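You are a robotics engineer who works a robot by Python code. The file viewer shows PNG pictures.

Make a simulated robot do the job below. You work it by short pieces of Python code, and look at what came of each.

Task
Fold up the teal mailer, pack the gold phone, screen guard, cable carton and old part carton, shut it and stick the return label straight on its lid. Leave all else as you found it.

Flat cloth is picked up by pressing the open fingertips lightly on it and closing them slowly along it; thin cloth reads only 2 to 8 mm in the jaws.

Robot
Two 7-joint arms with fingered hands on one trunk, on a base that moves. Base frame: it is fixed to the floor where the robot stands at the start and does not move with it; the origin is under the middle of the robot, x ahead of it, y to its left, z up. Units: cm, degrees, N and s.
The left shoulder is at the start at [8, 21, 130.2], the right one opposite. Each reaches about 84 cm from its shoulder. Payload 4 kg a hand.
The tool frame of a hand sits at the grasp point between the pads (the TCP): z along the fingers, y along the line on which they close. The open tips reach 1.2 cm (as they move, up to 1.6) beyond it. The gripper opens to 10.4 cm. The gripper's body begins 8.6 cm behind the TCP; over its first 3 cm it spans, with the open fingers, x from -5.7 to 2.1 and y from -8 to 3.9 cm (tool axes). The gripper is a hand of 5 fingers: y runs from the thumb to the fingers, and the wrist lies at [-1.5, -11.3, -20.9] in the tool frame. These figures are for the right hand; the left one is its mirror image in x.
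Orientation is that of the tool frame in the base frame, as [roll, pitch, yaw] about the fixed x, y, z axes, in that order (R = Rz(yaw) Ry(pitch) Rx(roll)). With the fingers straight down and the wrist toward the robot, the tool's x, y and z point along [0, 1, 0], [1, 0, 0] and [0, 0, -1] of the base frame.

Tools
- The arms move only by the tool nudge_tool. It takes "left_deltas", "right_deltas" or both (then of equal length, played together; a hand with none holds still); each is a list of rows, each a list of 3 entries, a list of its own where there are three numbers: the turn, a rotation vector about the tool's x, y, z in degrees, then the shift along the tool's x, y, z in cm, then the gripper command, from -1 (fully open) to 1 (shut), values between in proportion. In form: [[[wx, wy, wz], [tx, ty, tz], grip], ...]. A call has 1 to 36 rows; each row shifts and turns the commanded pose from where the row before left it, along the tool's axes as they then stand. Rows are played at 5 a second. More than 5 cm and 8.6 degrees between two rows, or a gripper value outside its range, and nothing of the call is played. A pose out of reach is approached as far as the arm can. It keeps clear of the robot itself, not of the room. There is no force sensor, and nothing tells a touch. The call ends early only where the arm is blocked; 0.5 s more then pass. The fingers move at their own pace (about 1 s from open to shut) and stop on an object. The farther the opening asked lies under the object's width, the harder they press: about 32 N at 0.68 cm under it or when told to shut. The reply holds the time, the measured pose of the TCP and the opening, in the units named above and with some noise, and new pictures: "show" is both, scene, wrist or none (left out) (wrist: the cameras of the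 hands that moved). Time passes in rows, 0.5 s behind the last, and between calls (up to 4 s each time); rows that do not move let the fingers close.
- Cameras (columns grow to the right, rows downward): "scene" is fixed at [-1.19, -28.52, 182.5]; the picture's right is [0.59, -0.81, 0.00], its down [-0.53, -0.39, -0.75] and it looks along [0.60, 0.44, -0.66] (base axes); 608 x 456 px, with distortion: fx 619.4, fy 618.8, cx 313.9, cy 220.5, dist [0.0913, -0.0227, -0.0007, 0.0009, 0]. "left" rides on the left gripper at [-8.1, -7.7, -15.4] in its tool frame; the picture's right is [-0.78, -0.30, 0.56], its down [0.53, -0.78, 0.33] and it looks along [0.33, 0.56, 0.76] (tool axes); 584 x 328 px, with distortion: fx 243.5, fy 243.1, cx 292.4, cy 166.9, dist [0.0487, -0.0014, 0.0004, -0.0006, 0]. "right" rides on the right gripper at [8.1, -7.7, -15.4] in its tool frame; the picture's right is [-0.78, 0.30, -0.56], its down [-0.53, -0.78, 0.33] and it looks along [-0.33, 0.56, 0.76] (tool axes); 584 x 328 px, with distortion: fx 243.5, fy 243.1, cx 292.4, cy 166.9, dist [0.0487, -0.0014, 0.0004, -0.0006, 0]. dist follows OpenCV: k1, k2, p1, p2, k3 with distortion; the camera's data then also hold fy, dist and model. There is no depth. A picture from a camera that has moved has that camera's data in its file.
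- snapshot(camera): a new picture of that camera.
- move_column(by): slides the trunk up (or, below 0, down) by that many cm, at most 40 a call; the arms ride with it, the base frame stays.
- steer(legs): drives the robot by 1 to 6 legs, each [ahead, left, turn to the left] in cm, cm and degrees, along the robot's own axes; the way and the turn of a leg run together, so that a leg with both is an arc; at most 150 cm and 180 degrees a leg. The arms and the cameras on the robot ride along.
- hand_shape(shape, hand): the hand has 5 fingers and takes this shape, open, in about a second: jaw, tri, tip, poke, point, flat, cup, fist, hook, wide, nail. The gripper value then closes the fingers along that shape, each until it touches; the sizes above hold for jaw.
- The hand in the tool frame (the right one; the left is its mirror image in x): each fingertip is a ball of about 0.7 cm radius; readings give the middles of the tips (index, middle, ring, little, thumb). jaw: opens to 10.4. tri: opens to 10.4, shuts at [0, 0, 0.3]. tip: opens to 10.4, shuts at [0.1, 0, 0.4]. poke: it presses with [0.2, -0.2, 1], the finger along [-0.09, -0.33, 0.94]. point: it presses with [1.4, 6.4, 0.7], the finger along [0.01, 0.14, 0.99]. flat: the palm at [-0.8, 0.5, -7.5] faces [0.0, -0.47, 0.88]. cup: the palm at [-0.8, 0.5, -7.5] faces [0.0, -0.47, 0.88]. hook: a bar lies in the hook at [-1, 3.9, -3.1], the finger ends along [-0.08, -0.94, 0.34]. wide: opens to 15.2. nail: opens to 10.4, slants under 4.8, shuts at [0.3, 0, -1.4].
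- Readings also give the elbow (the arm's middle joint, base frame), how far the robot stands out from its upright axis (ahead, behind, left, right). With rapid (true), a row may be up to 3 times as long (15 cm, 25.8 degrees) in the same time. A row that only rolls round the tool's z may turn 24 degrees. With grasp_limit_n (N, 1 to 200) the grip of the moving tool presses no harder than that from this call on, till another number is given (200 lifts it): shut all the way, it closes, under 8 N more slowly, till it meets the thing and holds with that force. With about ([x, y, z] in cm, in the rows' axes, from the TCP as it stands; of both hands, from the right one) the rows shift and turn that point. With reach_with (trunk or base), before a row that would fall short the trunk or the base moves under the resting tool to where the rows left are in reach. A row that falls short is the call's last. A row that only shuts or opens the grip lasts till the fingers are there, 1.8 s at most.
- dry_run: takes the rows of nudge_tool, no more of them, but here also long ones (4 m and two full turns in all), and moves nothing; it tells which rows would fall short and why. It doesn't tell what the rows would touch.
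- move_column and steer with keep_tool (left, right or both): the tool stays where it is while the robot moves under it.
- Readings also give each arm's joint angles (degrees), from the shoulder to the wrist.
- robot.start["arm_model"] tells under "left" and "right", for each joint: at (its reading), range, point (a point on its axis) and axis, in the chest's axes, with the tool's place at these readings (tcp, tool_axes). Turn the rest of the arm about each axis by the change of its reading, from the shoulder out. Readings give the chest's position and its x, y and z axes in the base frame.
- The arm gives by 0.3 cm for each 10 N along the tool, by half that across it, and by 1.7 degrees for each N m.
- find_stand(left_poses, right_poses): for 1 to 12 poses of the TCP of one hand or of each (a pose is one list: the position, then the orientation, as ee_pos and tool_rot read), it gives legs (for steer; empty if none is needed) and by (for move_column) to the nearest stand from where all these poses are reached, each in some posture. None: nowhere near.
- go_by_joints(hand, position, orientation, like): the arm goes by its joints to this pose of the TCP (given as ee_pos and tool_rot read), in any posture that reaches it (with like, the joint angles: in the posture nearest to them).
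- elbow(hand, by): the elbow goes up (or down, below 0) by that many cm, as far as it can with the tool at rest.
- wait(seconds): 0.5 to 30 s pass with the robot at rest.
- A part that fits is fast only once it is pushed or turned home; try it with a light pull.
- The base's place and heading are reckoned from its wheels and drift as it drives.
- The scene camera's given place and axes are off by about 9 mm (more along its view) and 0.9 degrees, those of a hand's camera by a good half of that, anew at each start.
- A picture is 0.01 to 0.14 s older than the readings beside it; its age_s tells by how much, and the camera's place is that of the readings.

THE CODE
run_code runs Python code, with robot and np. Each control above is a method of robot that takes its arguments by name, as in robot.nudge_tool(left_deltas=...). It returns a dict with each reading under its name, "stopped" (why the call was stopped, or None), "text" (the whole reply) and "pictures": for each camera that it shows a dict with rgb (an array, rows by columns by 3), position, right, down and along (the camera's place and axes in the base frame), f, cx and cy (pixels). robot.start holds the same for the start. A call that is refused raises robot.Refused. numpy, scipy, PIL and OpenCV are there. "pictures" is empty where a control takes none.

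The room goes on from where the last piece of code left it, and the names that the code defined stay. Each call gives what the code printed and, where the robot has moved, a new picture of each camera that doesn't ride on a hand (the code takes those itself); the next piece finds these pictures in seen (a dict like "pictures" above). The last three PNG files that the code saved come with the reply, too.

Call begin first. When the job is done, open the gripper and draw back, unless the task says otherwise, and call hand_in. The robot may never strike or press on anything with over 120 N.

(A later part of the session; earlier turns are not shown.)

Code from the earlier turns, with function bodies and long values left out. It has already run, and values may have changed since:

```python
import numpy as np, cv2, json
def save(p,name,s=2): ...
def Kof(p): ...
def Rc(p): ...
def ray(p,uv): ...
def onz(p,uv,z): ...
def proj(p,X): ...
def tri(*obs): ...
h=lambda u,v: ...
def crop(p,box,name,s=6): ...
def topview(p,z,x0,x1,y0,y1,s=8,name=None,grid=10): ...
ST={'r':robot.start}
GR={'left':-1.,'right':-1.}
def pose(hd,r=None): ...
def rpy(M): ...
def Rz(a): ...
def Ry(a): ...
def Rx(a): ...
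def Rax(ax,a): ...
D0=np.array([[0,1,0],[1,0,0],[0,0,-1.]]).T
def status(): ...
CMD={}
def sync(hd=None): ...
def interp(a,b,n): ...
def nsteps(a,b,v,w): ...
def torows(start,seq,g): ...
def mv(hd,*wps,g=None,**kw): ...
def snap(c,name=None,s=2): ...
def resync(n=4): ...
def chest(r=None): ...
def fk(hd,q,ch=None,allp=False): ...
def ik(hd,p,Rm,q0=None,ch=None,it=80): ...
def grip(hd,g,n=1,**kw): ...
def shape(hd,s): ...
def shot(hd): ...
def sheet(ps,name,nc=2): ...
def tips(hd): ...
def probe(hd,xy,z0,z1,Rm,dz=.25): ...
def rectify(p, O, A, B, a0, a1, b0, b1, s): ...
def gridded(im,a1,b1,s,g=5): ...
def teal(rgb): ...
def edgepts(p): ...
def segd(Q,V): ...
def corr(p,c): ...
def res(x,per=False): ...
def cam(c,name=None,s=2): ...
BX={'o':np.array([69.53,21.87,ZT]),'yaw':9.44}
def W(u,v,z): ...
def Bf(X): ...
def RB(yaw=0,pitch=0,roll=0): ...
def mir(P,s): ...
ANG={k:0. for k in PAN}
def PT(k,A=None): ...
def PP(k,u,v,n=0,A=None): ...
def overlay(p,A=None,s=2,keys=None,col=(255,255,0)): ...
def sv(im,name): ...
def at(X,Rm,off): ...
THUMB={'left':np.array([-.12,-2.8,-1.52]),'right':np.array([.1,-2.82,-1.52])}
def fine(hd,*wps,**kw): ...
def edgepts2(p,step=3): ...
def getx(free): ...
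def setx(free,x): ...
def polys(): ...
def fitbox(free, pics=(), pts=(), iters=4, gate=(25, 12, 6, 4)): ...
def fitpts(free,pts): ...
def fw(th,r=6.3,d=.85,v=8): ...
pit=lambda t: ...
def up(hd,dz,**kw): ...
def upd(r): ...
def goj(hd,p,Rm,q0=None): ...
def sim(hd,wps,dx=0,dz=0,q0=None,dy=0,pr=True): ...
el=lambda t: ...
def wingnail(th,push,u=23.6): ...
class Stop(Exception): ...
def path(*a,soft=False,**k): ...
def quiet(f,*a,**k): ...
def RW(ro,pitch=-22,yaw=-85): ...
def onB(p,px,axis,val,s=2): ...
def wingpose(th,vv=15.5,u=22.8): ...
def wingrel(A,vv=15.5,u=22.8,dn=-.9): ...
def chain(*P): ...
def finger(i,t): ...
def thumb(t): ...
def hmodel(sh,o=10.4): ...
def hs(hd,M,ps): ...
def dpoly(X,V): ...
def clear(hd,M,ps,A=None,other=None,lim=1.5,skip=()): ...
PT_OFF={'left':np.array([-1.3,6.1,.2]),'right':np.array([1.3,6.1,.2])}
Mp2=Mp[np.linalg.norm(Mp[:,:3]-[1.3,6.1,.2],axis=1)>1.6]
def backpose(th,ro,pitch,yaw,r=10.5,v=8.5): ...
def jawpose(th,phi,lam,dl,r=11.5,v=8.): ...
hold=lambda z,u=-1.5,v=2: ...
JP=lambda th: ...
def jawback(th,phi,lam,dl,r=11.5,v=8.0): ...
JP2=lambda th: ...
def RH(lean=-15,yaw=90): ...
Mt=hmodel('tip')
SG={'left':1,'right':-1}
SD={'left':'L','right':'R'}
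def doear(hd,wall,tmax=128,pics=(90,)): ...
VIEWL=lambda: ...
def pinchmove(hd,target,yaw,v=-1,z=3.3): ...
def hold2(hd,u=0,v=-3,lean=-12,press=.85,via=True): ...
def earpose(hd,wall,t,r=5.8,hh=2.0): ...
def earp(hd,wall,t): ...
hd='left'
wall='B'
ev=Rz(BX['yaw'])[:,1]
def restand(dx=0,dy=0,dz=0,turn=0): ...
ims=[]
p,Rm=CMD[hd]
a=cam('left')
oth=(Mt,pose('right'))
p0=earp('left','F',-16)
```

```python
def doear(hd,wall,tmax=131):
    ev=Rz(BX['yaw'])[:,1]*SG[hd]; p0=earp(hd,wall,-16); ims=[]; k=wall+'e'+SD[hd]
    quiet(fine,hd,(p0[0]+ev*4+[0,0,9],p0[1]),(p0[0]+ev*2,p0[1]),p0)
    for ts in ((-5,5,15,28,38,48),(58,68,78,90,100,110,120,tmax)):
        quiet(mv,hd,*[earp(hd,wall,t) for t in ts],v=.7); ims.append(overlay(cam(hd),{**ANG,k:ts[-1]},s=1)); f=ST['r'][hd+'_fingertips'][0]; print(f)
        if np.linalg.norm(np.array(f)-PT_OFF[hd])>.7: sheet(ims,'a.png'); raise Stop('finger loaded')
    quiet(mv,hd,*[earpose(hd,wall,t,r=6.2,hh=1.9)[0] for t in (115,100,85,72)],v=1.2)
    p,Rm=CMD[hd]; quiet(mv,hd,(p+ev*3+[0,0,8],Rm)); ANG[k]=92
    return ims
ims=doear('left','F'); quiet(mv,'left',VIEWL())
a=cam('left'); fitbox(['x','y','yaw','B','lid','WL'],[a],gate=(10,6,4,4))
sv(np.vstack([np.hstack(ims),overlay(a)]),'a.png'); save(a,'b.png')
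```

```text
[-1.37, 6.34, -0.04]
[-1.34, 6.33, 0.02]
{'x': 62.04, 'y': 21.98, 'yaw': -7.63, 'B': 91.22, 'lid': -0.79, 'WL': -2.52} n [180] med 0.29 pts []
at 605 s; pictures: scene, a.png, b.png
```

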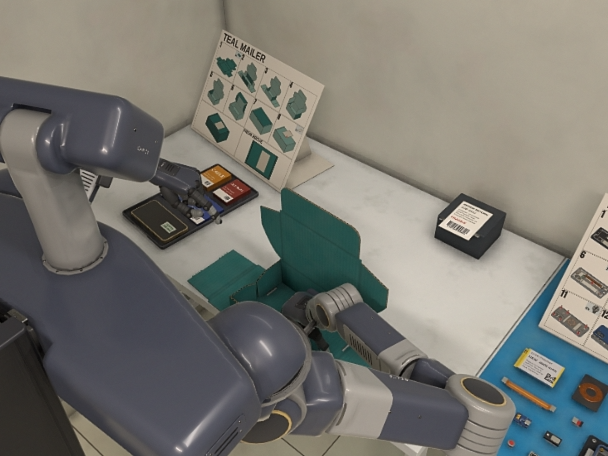

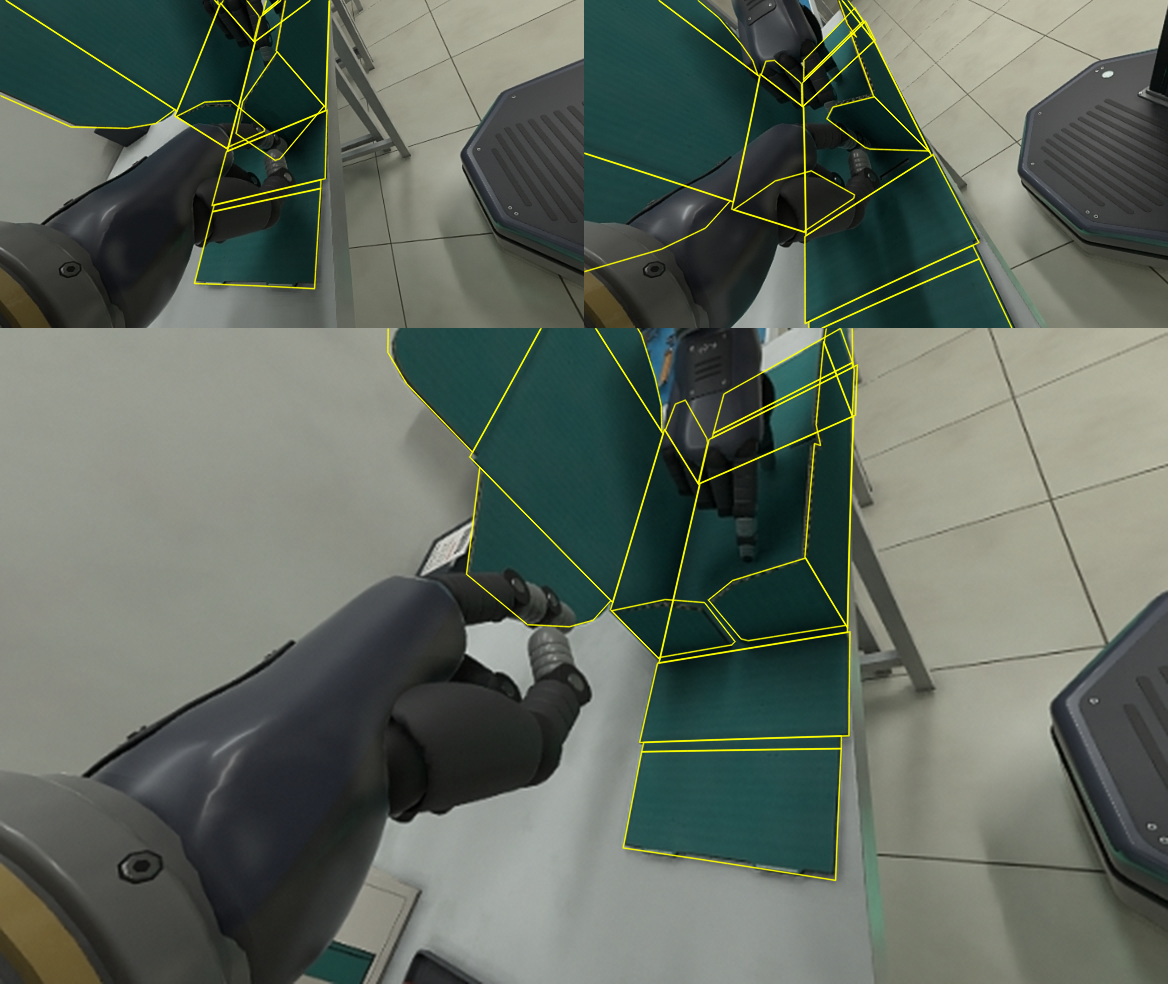

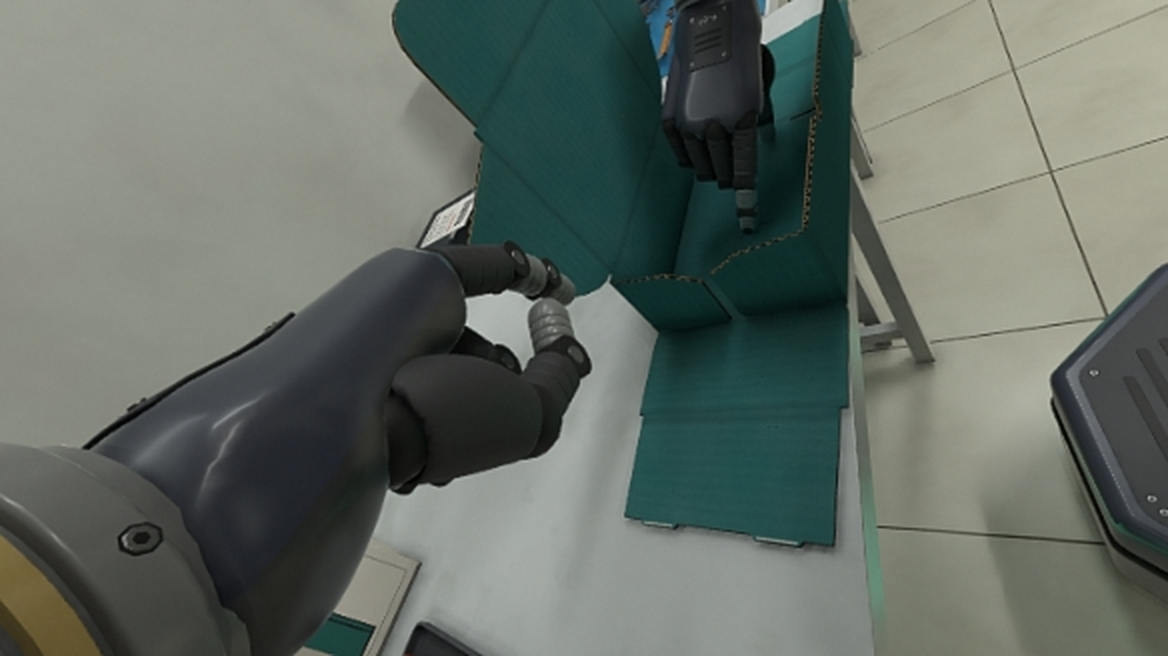

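```python
ANG.update(BeL=90,FeL=91,WL=-3)
VIEWR=lambda:(W(-2,-27,16),RB(60,-15))
p,Rm=CMD['right']; mv('right',(p+[0,0,2],Rm),v=.8); mv('right',(W(-1.5,-4,11),RH(-12,80)),VIEWR())
shape('right','point'); shape('left','tip')
print(clear('left',Mt,(W(0,3,1),Rz(BX['yaw'])@Ry(-12)@Rz(-88)@D0),lim=2))
quiet(mv,'left',(W(-3,10,14),RB(-60,-5)))
hold2('left',0,3)
b=cam('right'); fitbox(['x','y','yaw','B','lid','WR'],[b],gate=(10,6,4,4)); sv(overlay(b),'a.png')
oth=(Mt,pose('left'))
for wall in 'BF':
    for t in (-16,0,50,90,130): print(wall,t,clear('right',Mp2,earp('right',wall,t),{wall+'eR':max(t,0)},oth,lim=1.2,skip=('table','SR','base')))
    p0=earp('right',wall,-16); print(mv('right',(p0[0]-ev*4+[0,0,9],p0[1]),p0,*[earp('right',wall,t) for t in (0,30,60,90,130)],dry=True))
```

```text
right at [61.53 18.16 82.54] err [-0.13 -0.11  0.19] ang 0.3 open 10.03
right at [56.06 -4.43 96.35] err [-0.41  0.08  0.3 ] ang 0.4 open 10.24
{'base': (-0.3, (0, -6, 0)), 'FeL': (1.0, (0, -6, -2)), 'BeL': (1.2, (0, -6, -2)), 'SL': (1.7, (0, -6, 0)), 'table': (-0.0, (0, -6, 0))}
left at [62.37 24.78 80.98] err [-0.07 -0.17  0.58] ang 0.3 open 9.75
{'x': 62.34, 'y': 21.63, 'yaw': -7.04, 'B': 90.91, 'lid': -0.6, 'WR': 2.65} n [182] med 0.14 pts []
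B -16 {}
B 0 {'BeR': (0.0, (1, 5, -2))}
B 50 {'BeR': (0.6, (1, 5, -2))}
B 90 {'BeR': (0.8, (1, 5, -2))}
B 130 {'BeR': (1.0, (1, 5, -2))}
every row is in reach
right fingertips at the last pose, as now bent (base frame): [[63.4, 13.8, 82.1], [59.5, 6.8, 86.8], [60.3, 5.4, 87.3], [61.0, 4.5, 87.8], [60.7, 11.6, 84.3]]
F -16 {}
F 0 {'FeR': (0.5, (1, 5, -2))}
F 50 {'FeR': (0.9, (1, 5, -2))}
F 90 {'FeR': (1.0, (1, 5, -2))}
F 130 {'FeR': (0.7, (1, 5, -2))}
right hand would fall short: row 4, 8 (row 4: the arm would meet the robot's body; short by 0.7 cm and 1.0 degrees; another posture of the arm reaches the last pose; with reach_with the robot looks for a place from which the rows are in reach)
right fingertips at the last pose, as now bent (base frame): [[59.3, 14.3, 82.1], [60.5, 6.3, 86.8], [61.9, 5.8, 87.3], [63.1, 5.5, 87.8], [58.4, 10.9, 84.4]]
at 623 s; pictures: scene, a.png
```

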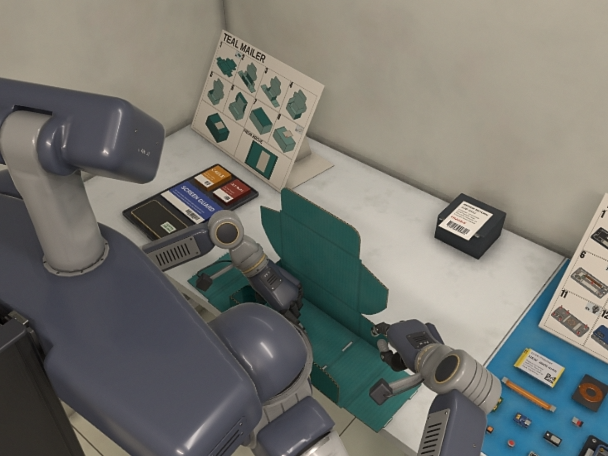

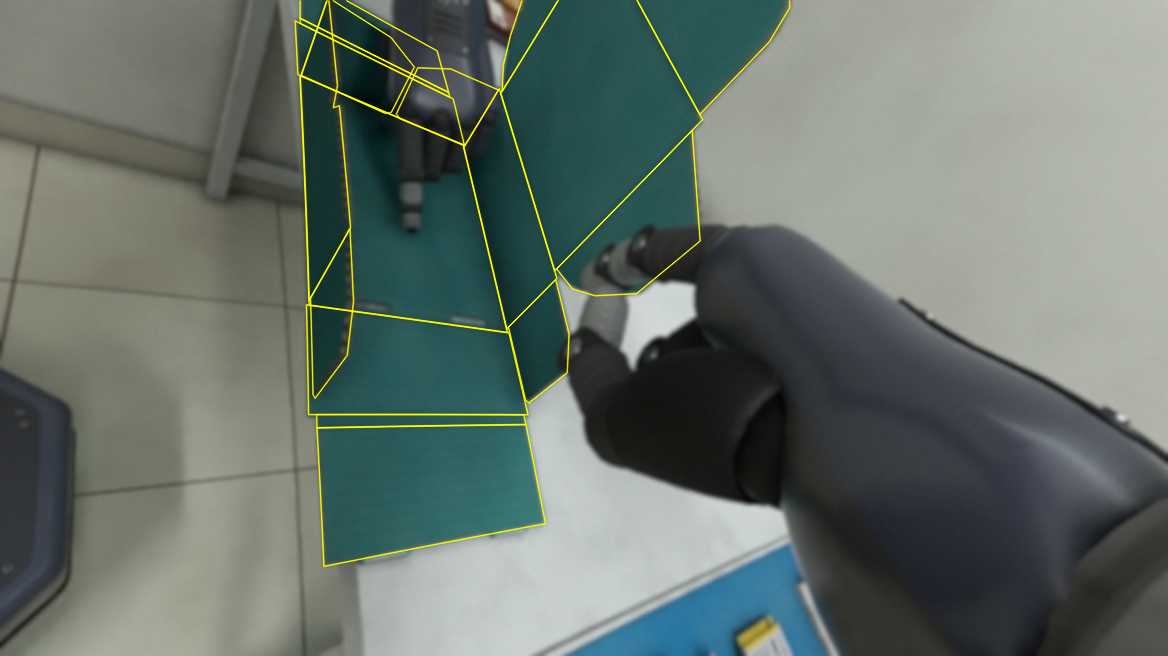

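```python
ims=doear('right','B'); quiet(mv,'right',VIEWR())
b=cam('right'); fitbox(['x','y','yaw','B','lid','WR'],[b],gate=(10,6,4,4))
sv(np.vstack([np.hstack(ims),overlay(b)]),'a.png')
def earpose(hd,wall,t,r=5.8,hh=2.0):
    s=SG[hd]; k=wall+'e'+SD[hd]; A={**ANG,k:t}
    X=PP(k,(7.35+hh)*(1 if wall=='B' else -1),s*(11.1+r),-.85,A)
    yaw=np.interp(t,[0,20,90,135],[-92,-88,-58,-50]) if wall=='B' else np.interp(t,[0,90,135],[-76,-84,-90])
    return at(X,RB(s*yaw,-8),PT_OFF[hd]),A
p0=earp('right','F',-16); print(mv('right',(p0[0]-ev*4+[0,0,9],p0[1]),p0,*[earp('right','F',t) for t in (0,30,60,90,130)],dry=True))
```

```text
[1.38, 6.21, -0.03]
[1.4, 6.37, -0.01]
{'x': 62.17, 'y': 21.49, 'yaw': -7.08, 'B': 91.14, 'lid': -0.69, 'WR': 3.09} n [180] med 0.20 pts []
every row is in reach
right fingertips at the last pose, as now bent (base frame): [[59.2, 14.0, 82.1], [60.5, 6.1, 86.7], [61.9, 5.5, 87.2], [63.1, 5.3, 87.7], [58.4, 10.6, 84.3]]
at 643 s; pictures: scene, a.png
```

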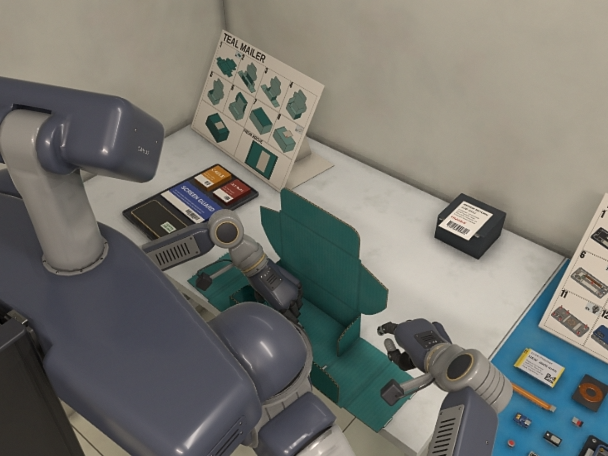

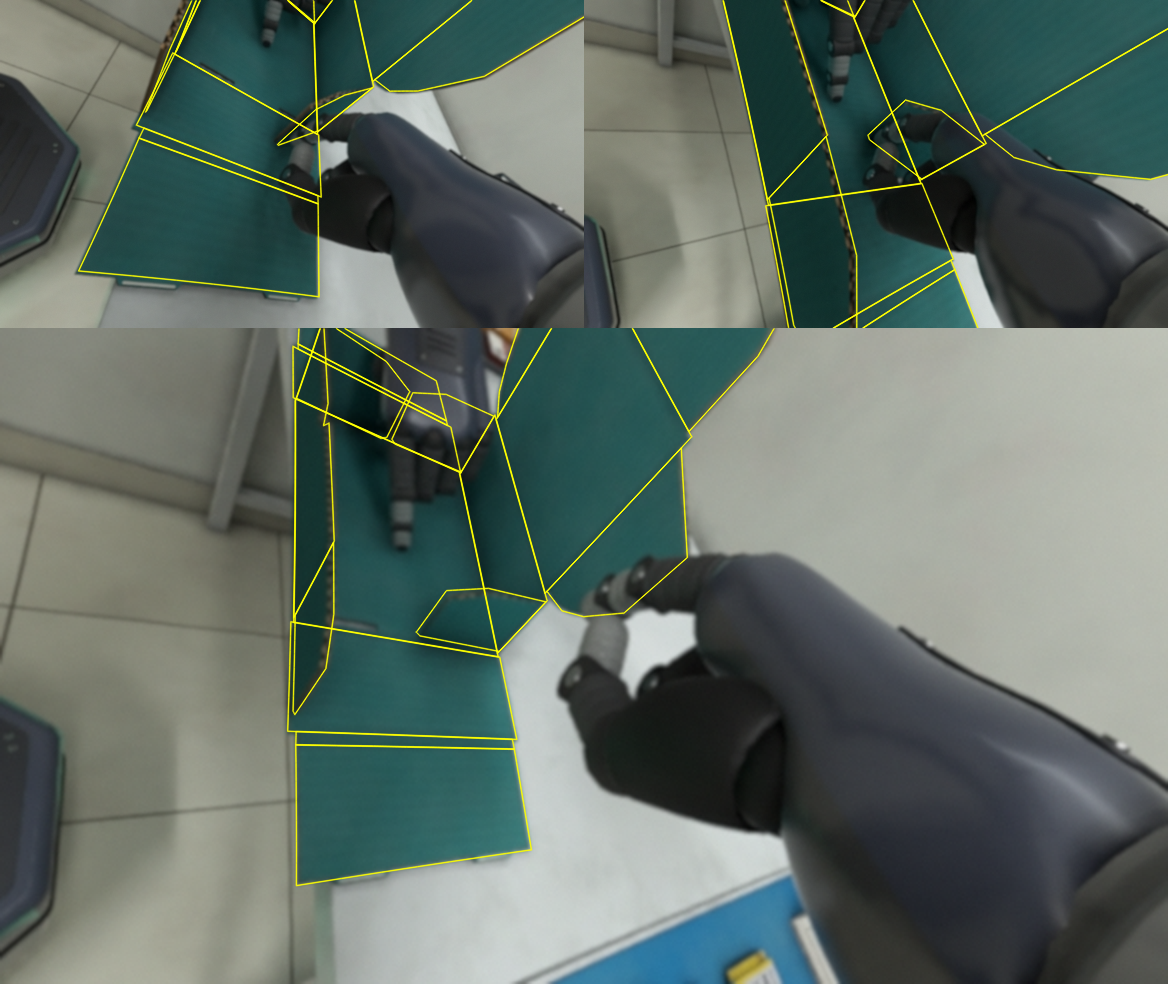

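```python
ims=doear('right','F',136); quiet(mv,'right',(W(-2,-20,14),RB(70,0)))
b=cam('right'); fitbox(['x','y','yaw','B','lid','WR'],[b],gate=(10,6,4,4)); ANG.update(BeR=90,FeR=90)
sv(np.vstack([np.hstack(ims),overlay(b)]),'a.png'); save(b,'b.png')
```

```text
[1.32, 6.18, -0.01]
[1.39, 6.22, 0.03]
{'x': 62.18, 'y': 21.45, 'yaw': -6.92, 'B': 90.44, 'lid': 0.27, 'WR': 9.67} n [196] med 0.33 pts []
at 662 s; pictures: scene, a.png, b.png
```

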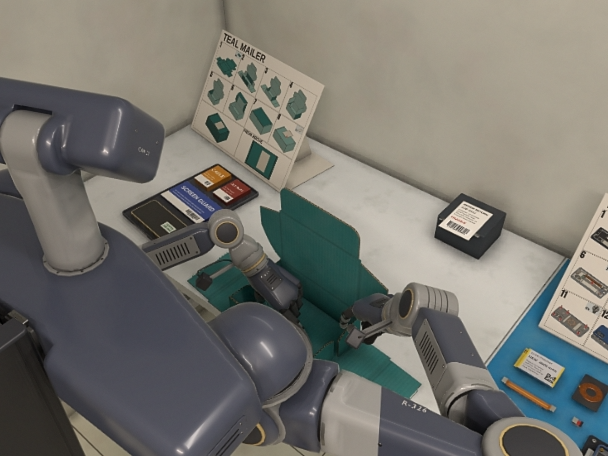

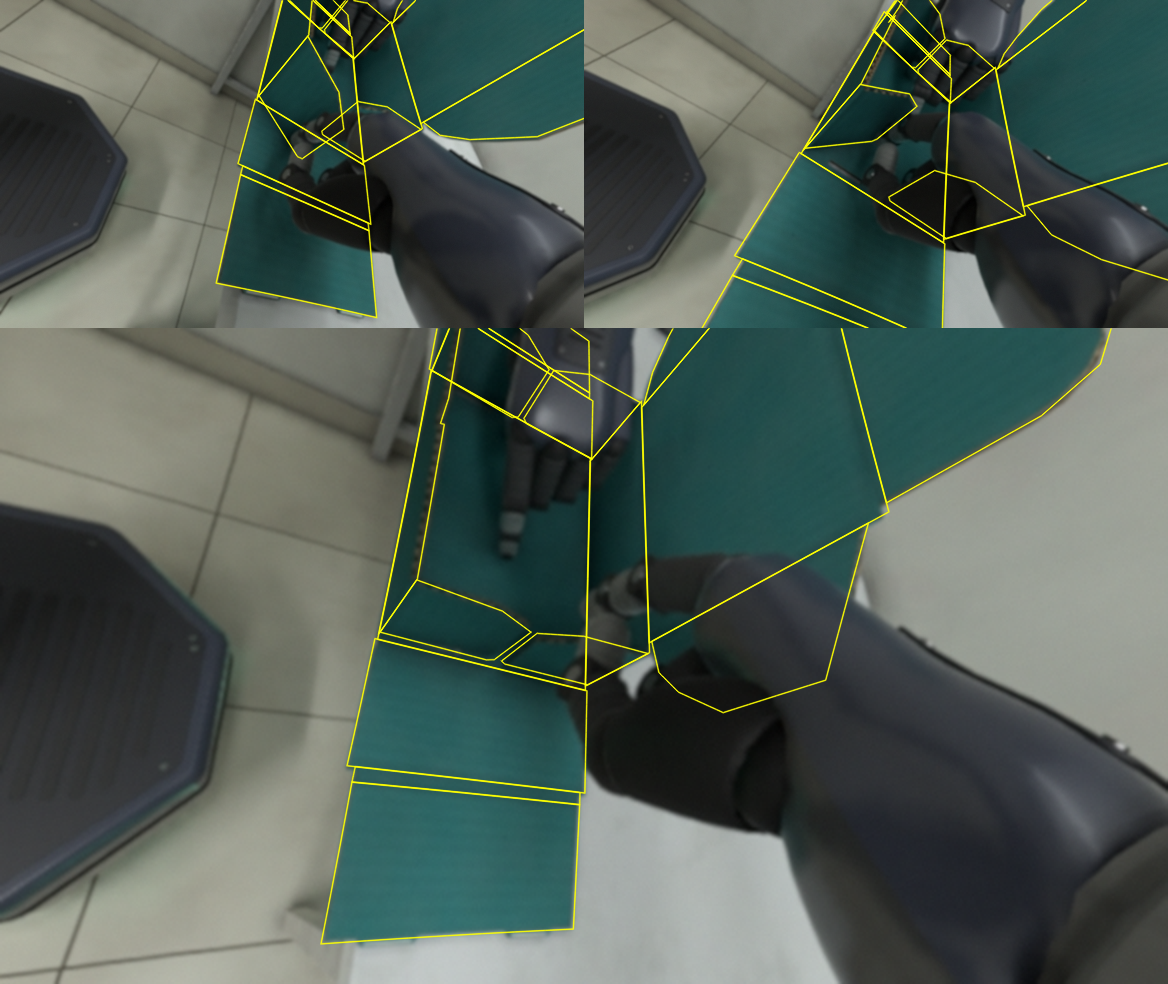

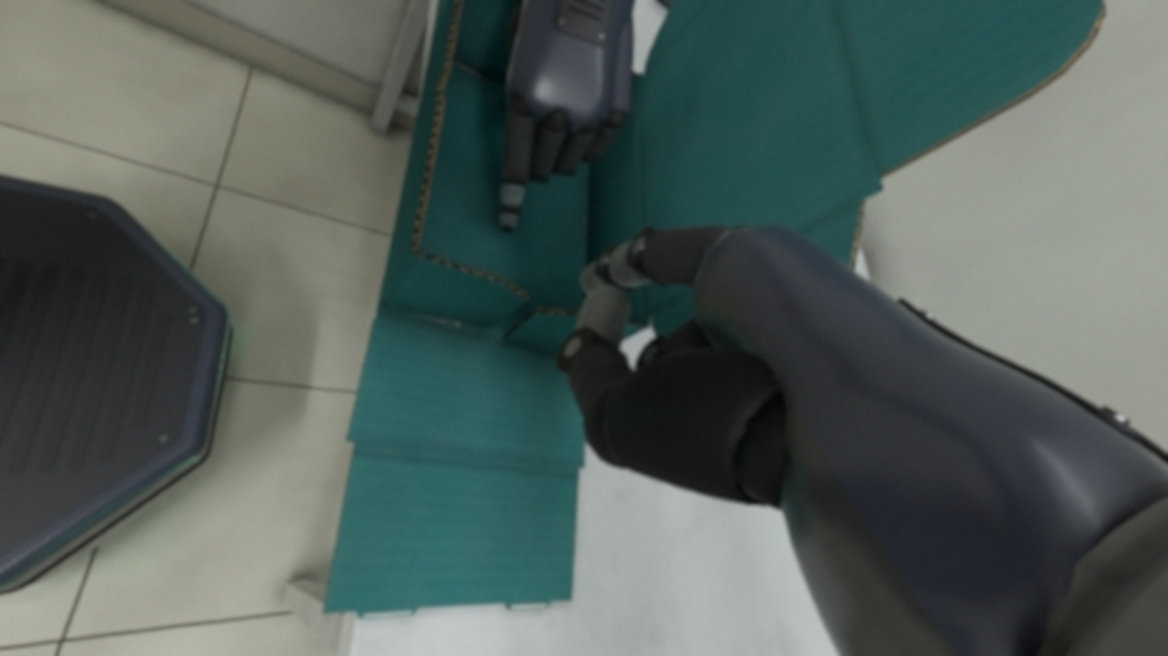

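```python
print(onB(b,(352,617),2,0),onB(b,(343,655),2,0))
ANG.update(BeR=87,FeR=93,WR=3,lid=-.7,B=91)
def RHl(lean=-12,yaw=88): return Rz(BX['yaw'])@Ry(lean)@Rz(-yaw)@D0
up('left',2,v=1); grip('left',-.35,1); print(ST['r']['left_opening'])
quiet(fine,'left',(W(0,4.3,2.4),RHl())); mv('left',(W(0,4.3,.35),RHl()),v=.7); print(Bf(tips('left')[[0,4]]))
oth=(hmodel('tip',7),pose('left')); PO=PT_OFF['right']; R1=RB(30,-3)
for ps in (at(W(0,-9,11),R1,PO),at(W(3.5,-8,6.6),R1,PO),at(W(6.85,-8,6.6),R1,PO)): print(clear('right',Mp2,ps,{'B':87},oth,lim=2))
quiet(fine,'right',at(W(0,-10,12),R1,PO),at(W(3.5,-8,6.6),R1,PO))
quiet(mv,'right',at(W(6,-8,6.6),R1,PO),v=1); quiet(mv,'right',at(W(6.85,-8,6.6),R1,PO),v=.3); quiet(mv,'right',at(W(3,-8,7),R1,PO),at(W(0,-10,12),R1,PO),VIEWR(),v=2)
b=cam('right'); fitbox(['x','y','yaw','B','lid','WR'],[b],gate=(10,6,4,4)); sv(overlay(b),'a.png')
```

```text
[ -5.48 -27.12   0.  ] [ -5.53 -28.6    0.  ]
left at [62.3  24.91 82.56] err [-0.14 -0.04  0.16] ang 0.2 open 9.19
6.63
left at [62.63 25.64 81.45] err [-0.07 -0.08  1.05] ang 1.0 open 6.86
[[ 0.44 -0.01  1.04]
 [-0.03  8.67  1.16]]
{}
{'FeR': (1.7, (2, 1, -3)), 'BeR': (1.7, (-1, 3, -3))}
{'B': (1.0, (1, 5, -2)), 'lid': (0.8, (1, 5, -2)), 'BeR': (1.2, (2, 1, -3)), 'WR': (1.0, (-3, 3, -4))}
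{'x': 62.39, 'y': 21.43, 'yaw': -7.23, 'B': 87.08, 'lid': -0.67, 'WR': 5.13} n [175] med 0.30 pts []
at 677 s; pictures: scene, a.png
```

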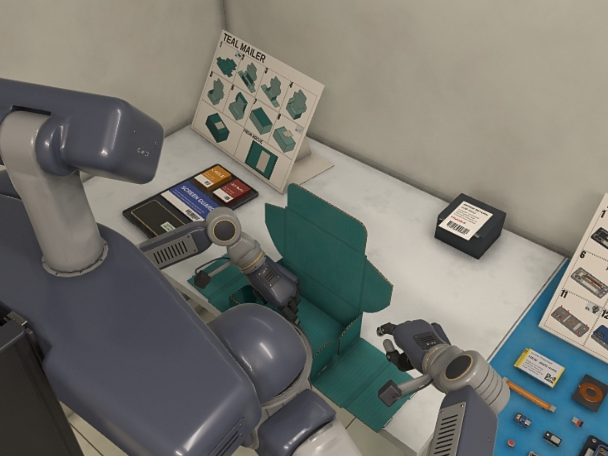

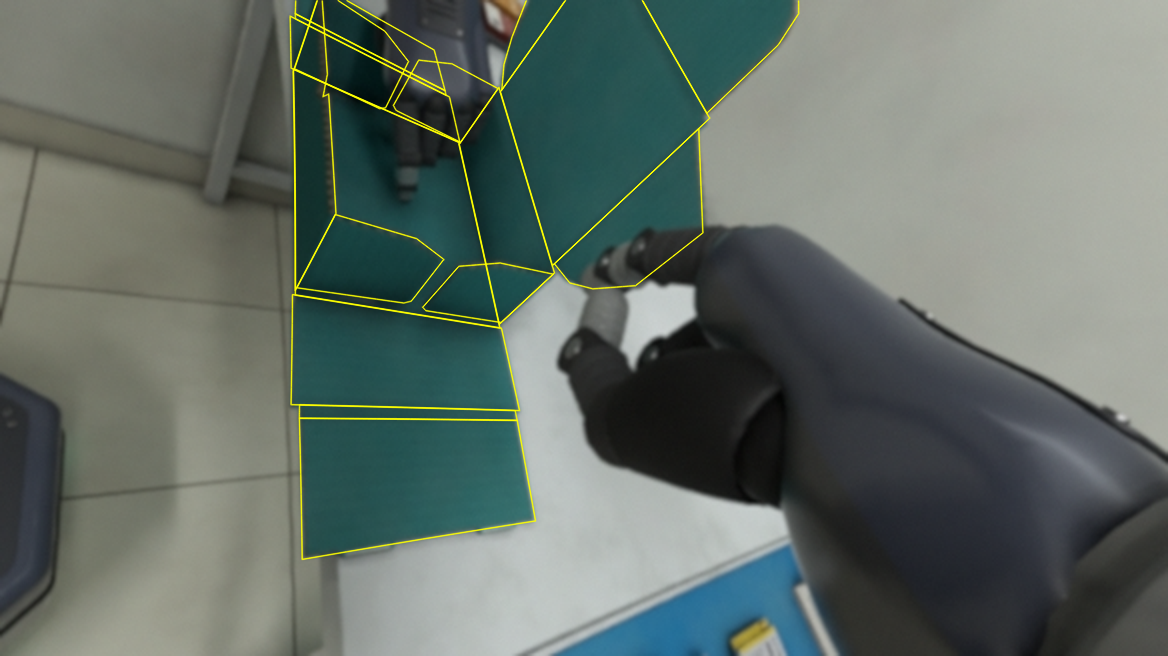

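```python
up('left',.3,v=.5)
shape('right','nail'); grip('right',.2,2); Mn=hmodel('nail'); TO=THUMB['right']; print(ST['r']['right_fingertips'][4])
print(onB(b,(339,560),2,0))
Rs=RB(88,-28); oth=(hmodel('tip',7),pose('left'))
wps=[at(W(-9,-29.5,5),Rs,TO),at(W(-8,-29.3,-1.1),Rs,TO),at(W(-7.2,-25.7,-1.1),Rs,TO)]
print(mv('right',*wps,dry=True)); print(clear('right',Mn,at(W(-6.7,-25.7,-1.1),Rs,TO),None,oth,skip=('table',)))
quiet(fine,'right',*wps[:2]); mv('right',wps[2],at(W(-6.7,-25.7,-1.0),Rs,TO),v=1)
a=cam('right')
mv('right',at(W(-6.65,-25.7,1.1),Rs,TO),v=.5); b=cam('right'); print(ST['r']['right_fingertips'][4])
sheet([overlay(a,keys=['IR','SR']),overlay(b,{**ANG,'SR':6,'TR':2,'IR':2},keys=['IR','SR'])],'a.png',1)
```

```text
left at [62.74 25.48 81.43] err [ 0.04 -0.24  0.73] ang 0.8 open 6.15
[0.13, -2.83, -1.52]
[ -5.21 -27.27   0.  ]
every row is in reach
right fingertips at the last pose, as now bent (base frame): [[52.7, 1.8, 81.3], [53.1, -2.7, 82.8], [54.6, -3.6, 83.5], [55.6, -4.1, 83.9], [52.0, -3.1, 78.8]]
{'SR': (1.3, (0, 4, -2)), 'TR': (0.8, (0, 3, -1)), 'IR': (0.3, (0, -5, -4))}
right at [53.32 -0.02 79.13] err [0.19 0.06 0.1 ] ang 0.3 open 4.16
right at [53.33 -0.03 81.1 ] err [ 0.15  0.06 -0.03] ang 0.3 open 4.16
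[0.06, -2.89, -1.6]
at 686 s; pictures: scene, a.png
```

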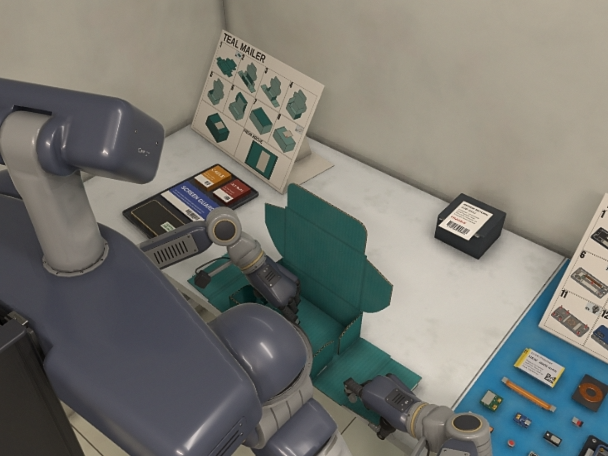

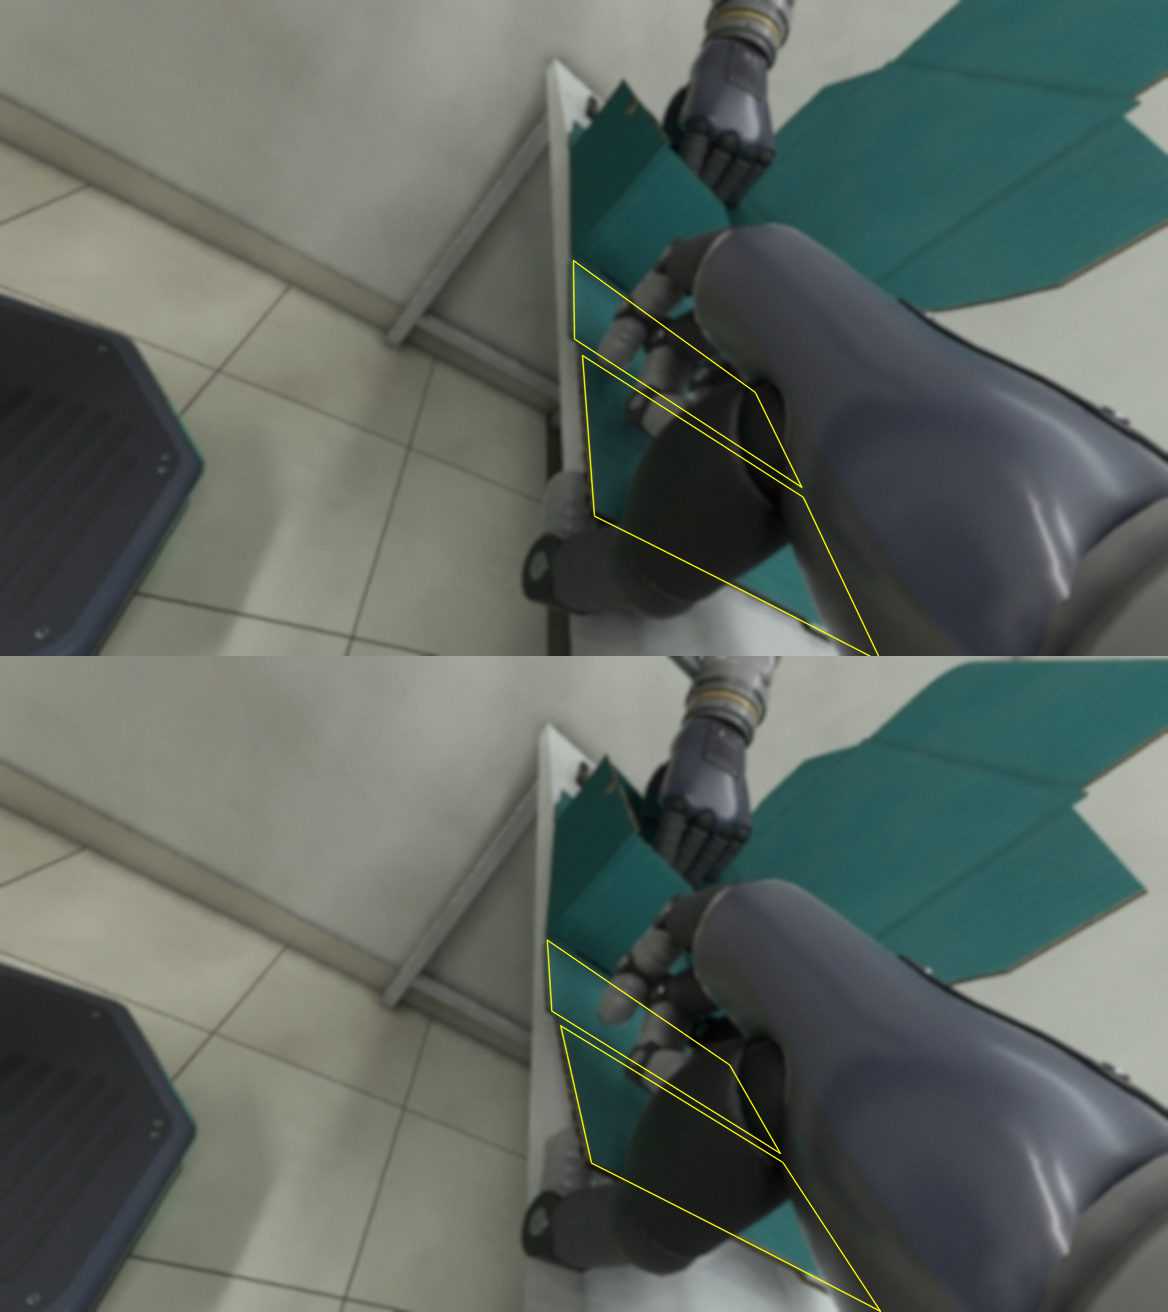

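```python
def sideA(hd,S,T,I=None): n=SD[hd]; return {**ANG,'S'+n:S,'T'+n:T,'I'+n:T if I is None else I}
def hookpose(hd,S,T=None,u=-3,r=25.6):
    s=SG[hd]; A=sideA(hd,S,.48*el(S) if T is None else T); Ph=S+2*A['T'+SD[hd]]
    return at(PP('I'+SD[hd],u,s*r,-.9,A),RB(-s*88,np.interp(Ph,[0,90,130],[-28,-8,0])),THUMB[hd]),A
for S in (7,30,60,90): ps,A=hookpose('right',S); print(S,clear('right',Mn,ps,A,oth,lim=1.5))
print(mv('right',*[hookpose('right',S)[0] for S in (7,20,40,60,75,90)],dry=True))
quiet(mv,'right',hookpose('right',7,u=-6.5)[0],hookpose('right',8)[0],v=.8)
ims=[]
for Ss in ((14,20,28,36,44),(52,60,68),(76,83,90)):
    quiet(mv,'right',*[hookpose('right',S)[0] for S in Ss],v=1); A=hookpose('right',Ss[-1])[1]
    ims+=[overlay(cam('right'),A,s=1,keys=['IR','SR','base','WR']),overlay(cam('left'),A,s=1,keys=['IR','SR','base','WR'])]; print(ST['r']['right_fingertips'][4])
sheet(ims,'a.png',2)
```

```text
7 {'IR': (0.0, (0, -3, -2)), 'table': (0.5, (0, -5, -2))}
30 {'IR': (0.0, (0, -3, -2))}
60 {'IR': (-0.0, (0, -3, -2))}
90 {'IR': (-0.0, (0, -3, -2))}
every row is in reach
right fingertips at the last pose, as now bent (base frame): [[59.4, 18.8, 93.8], [59.9, 15.5, 97.0], [61.4, 14.9, 97.9], [62.5, 14.7, 98.5], [58.5, 13.3, 93.8]]
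[0.1, -2.82, -1.52]
[0.24, -2.88, -1.51]
[0.35, -2.89, -1.52]
at 695 s; pictures: scene, a.png
```

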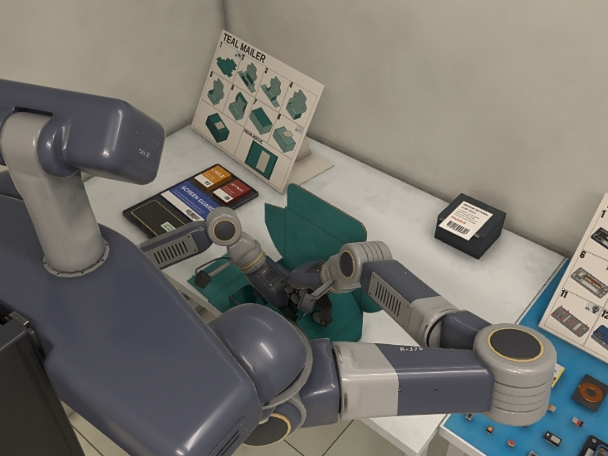

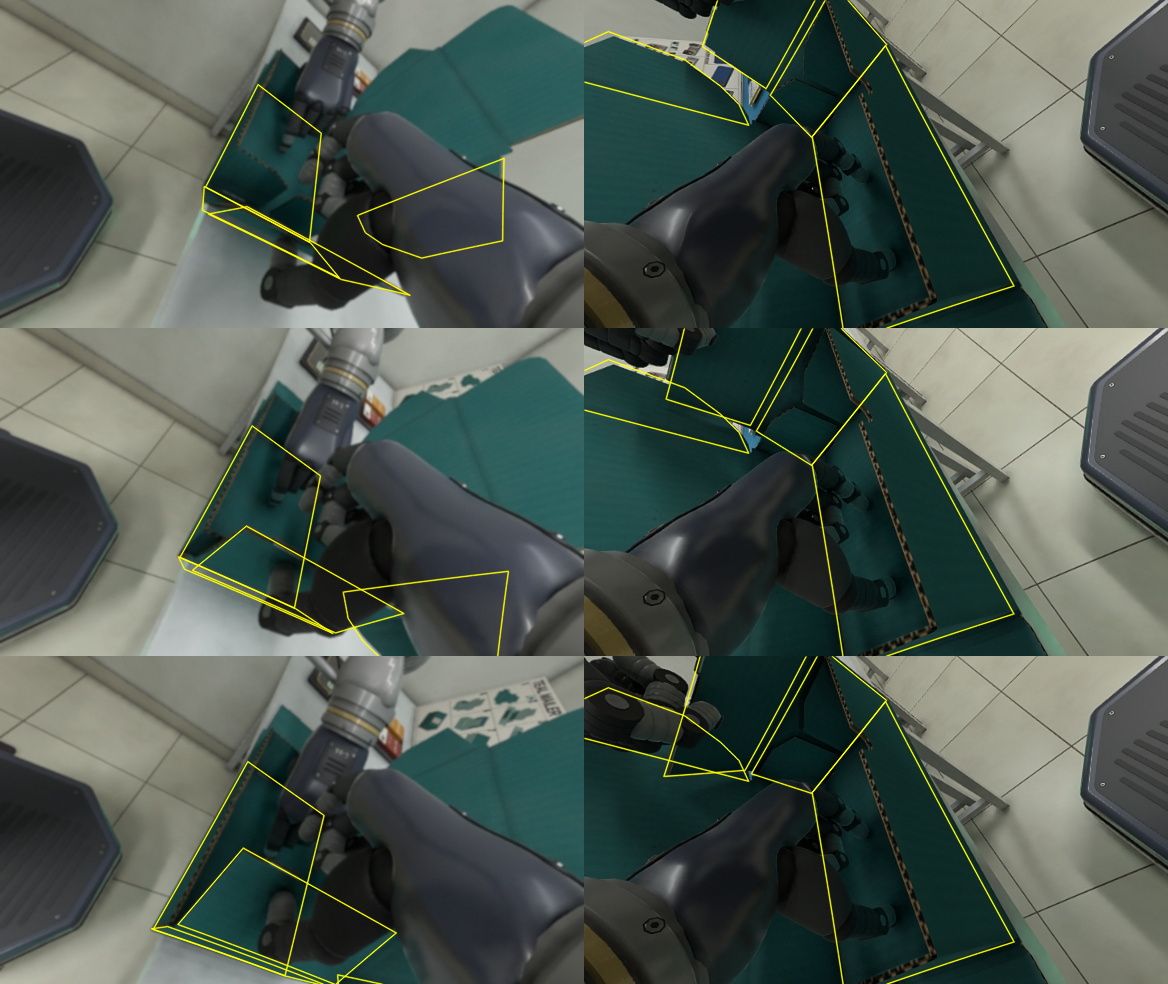

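```python
quiet(mv,'right',*[hookpose('right',90-38*k,17.4*(1-k))[0] for k in (.25,.5,.75,1)],v=1.2)
p,Rm=CMD['right']; ev=Rz(BX['yaw'])[:,1]; eu=Rz(BX['yaw'])[:,0]
quiet(mv,'right',(p-ev*2+[0,0,2.5],Rm),(p-ev*3+[0,0,7],Rm),(W(-9,-24,20),RB(45,-15)),v=2)
shape('right','jaw')
ANG.update(SR=55,TR=0,IR=0); b=cam('right'); a=cam('left'); sc=cam('scene')
fitbox(['x','y','yaw','B','SR','IR'],[b],gate=(20,10,6,4)); sheet([overlay(b),overlay(a)],'a.png',1); sv(overlay(sc,s=3)[500:1300,400:1400],'c.png')
```

```text
{'x': 62.45, 'y': 21.66, 'yaw': -7.26, 'B': 86.56, 'SR': 54.39, 'IR': 4.31} n [173] med 0.18 pts []
at 703 s; pictures: scene, a.png, c.png
```

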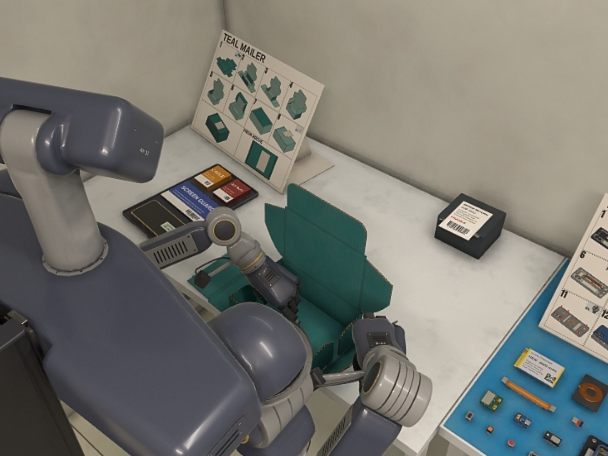

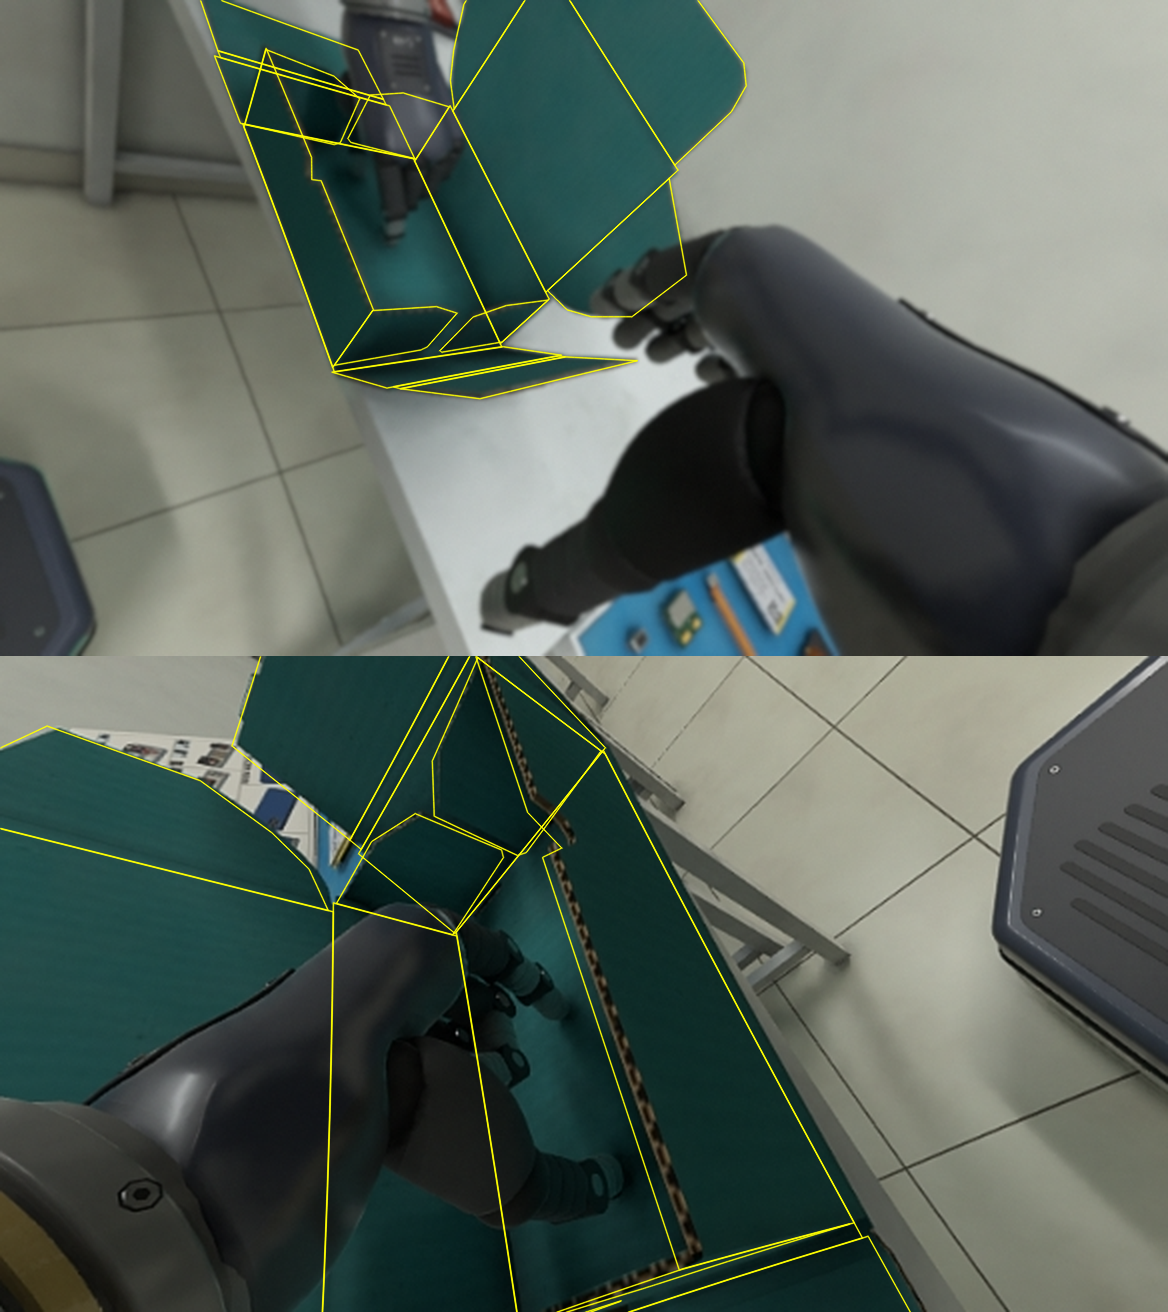

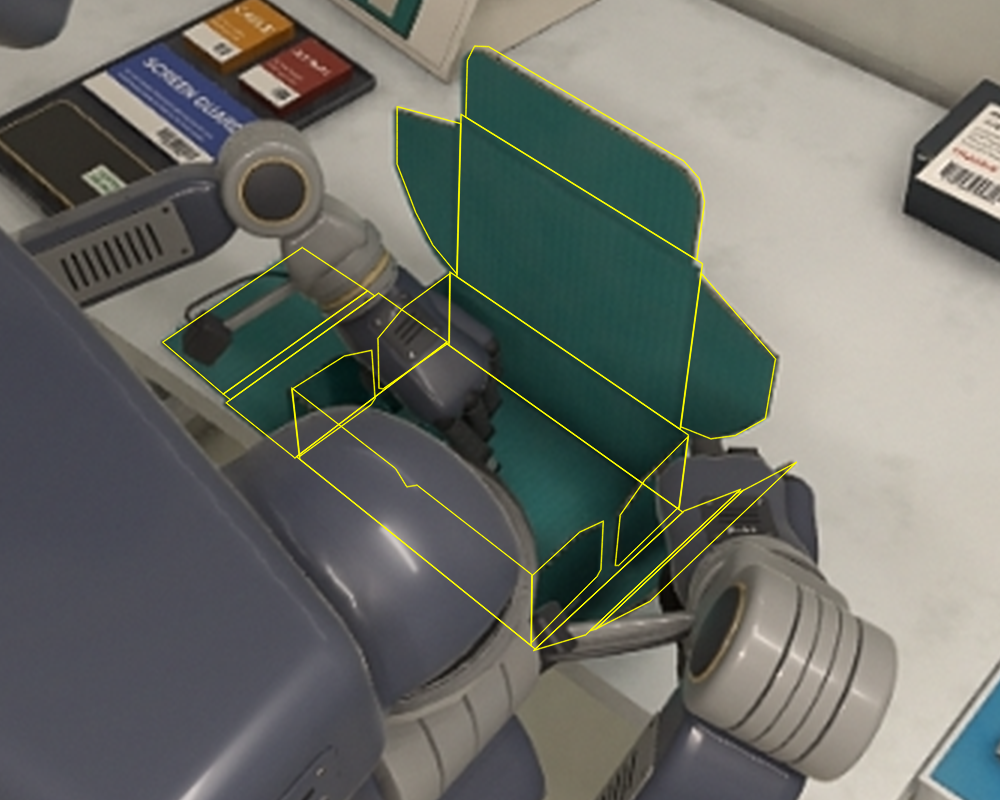

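```python
def play(hd,wps,v=1.,w=5.,**kw):
    cur=CMD[hd]; g0=GR[hd]; seq=[]; gs=[]
    for p,Rm,g in wps:
        n=max(nsteps(cur,(p,Rm),v,w),int(np.ceil(abs(g-g0)/.2))); seq+=interp(cur,(np.array(p),Rm),n); gs+=[g0+(g-g0)*k/n for k in range(1,n+1)]; cur=(np.array(p),Rm); g0=g
    for i in range(0,len(seq),36):
        r=upd(robot.nudge_tool(show='none',**{hd+'_deltas':torows(CMD[hd],seq[i:i+36],np.clip(gs[i:i+36],-1,1))},**kw)); j=min(i+36,len(seq))-1; CMD[hd]=seq[j]; GR[hd]=gs[j]
        if r.get('stopped'): sync(hd); raise Stop(r['stopped'])
    return r
def rollpose(hd,S,T,u0=-1.):
    s=SG[hd]; n=SD[hd]; A=sideA(hd,S,T); r=np.interp(T,[45,90],[5.6,5.0])
    F=Bf(PP('I'+n,u0,s*(19.7+r),-.85,A)); zT=np.interp(T,[45,67,90],[5.5,4.2,2.8]); d=np.array([12.5-s*F[1],F[2]-zT])
    tilt=np.degrees(np.arctan2(d[1],d[0])); o=np.linalg.norm(d)-1.44
    if tilt>45: tilt=45; o=min(o,7.5)
    Rm=RB(-s*90,-tilt); p,Rm=at(W(*F),Rm,[s*.25,o/2+.72,.42])
    return p,Rm,1-o/5.2,o,A
PH1=[(S,2+15*max(S-54,0)/36) for S in (46,54,62,70,78,85,90)]; PH2=[(90,T) for T in (22,28,34,40,46,52,58,64,70,75,80,84,87,90)]
oth=(hmodel('tip',6.5),pose('left'))
for S,T in PH1[::2]+PH2[1::2]:
    p,Rm,g,o,A=rollpose('right',S,T); print(S,round(T),'o %.1f'%o,clear('right',hmodel('jaw',o),(p,Rm),A,oth,lim=1.6))
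p,Rm,g,o,A=rollpose('right',*PH1[0]); print(mv('right',(p-ev*4+[0,0,4],Rm),*[rollpose('right',S,T)[:2] for S,T in PH1+PH2],dry=True))
```

```text
46 2 o 7.5 {'IR': (-0.7, (-1, 5, -1))}
62 5 o 7.3 {'IR': (0.0, (-1, 5, 0))}
78 12 o 7.0 {'IR': (0.0, (-1, 4, 0))}
90 17 o 7.4 {'IR': (0.0, (-1, 4, 0))}
90 28 o 7.2 {'FeR': (1.5, (0, -4, 0)), 'SR': (0.8, (0, -4, 0)), 'TR': (1.3, (0, -4, 0)), 'IR': (0.0, (1, 4, 0))}
90 40 o 6.8 {'FeR': (0.9, (0, -4, 0)), 'BeR': (1.2, (0, -4, 0)), 'SR': (0.2, (0, -4, 0)), 'TR': (1.3, (0, -4, 0)), 'IR': (0.0, (-1, 4, 0))}
90 52 o 6.2 {'FeR': (0.8, (0, -4, 0)), 'BeR': (1.2, (0, -4, 0)), 'SR': (0.2, (0, -4, 0)), 'TR': (1.5, (0, -4, -1)), 'IR': (0.0, (1, 4, 0))}
90 64 o 5.1 {'FeR': (0.8, (0, -3, 0)), 'BeR': (1.1, (0, -3, 0)), 'SR': (0.2, (0, -3, 0)), 'IR': (0.0, (-1, 3, 0))}
90 75 o 3.7 {'FeR': (0.8, (0, -3, 0)), 'BeR': (1.1, (0, -3, 0)), 'SR': (0.1, (0, -3, 0)), 'TR': (1.5, (0, -4, -4)), 'IR': (0.0, (-1, 3, 0))}
90 84 o 2.3 {'FeR': (0.8, (0, -2, 0)), 'BeR': (1.1, (0, -2, 0)), 'SR': (0.1, (0, -2, 0)), 'TR': (1.4, (0, -4, -6)), 'IR': (0.0, (-1, 2, 0))}
90 90 o 1.3 {'FeR': (0.1, (-1, 1, 0)), 'BeR': (0.8, (-4, 1, -1)), 'SR': (0.1, (0, -1, 0)), 'TR': (1.1, (-4, 2, -4)), 'IR': (0.0, (-1, 1, 0))}
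every row is in reach
right fingertips at the last pose, as now bent (base frame): [[60.1, 16.6, 82.5], [61.8, 16.1, 82.4], [63.4, 16.0, 82.7], [64.9, 15.6, 84.4], [59.2, 5.0, 83.4]]
at 703 s; pictures: scene
```

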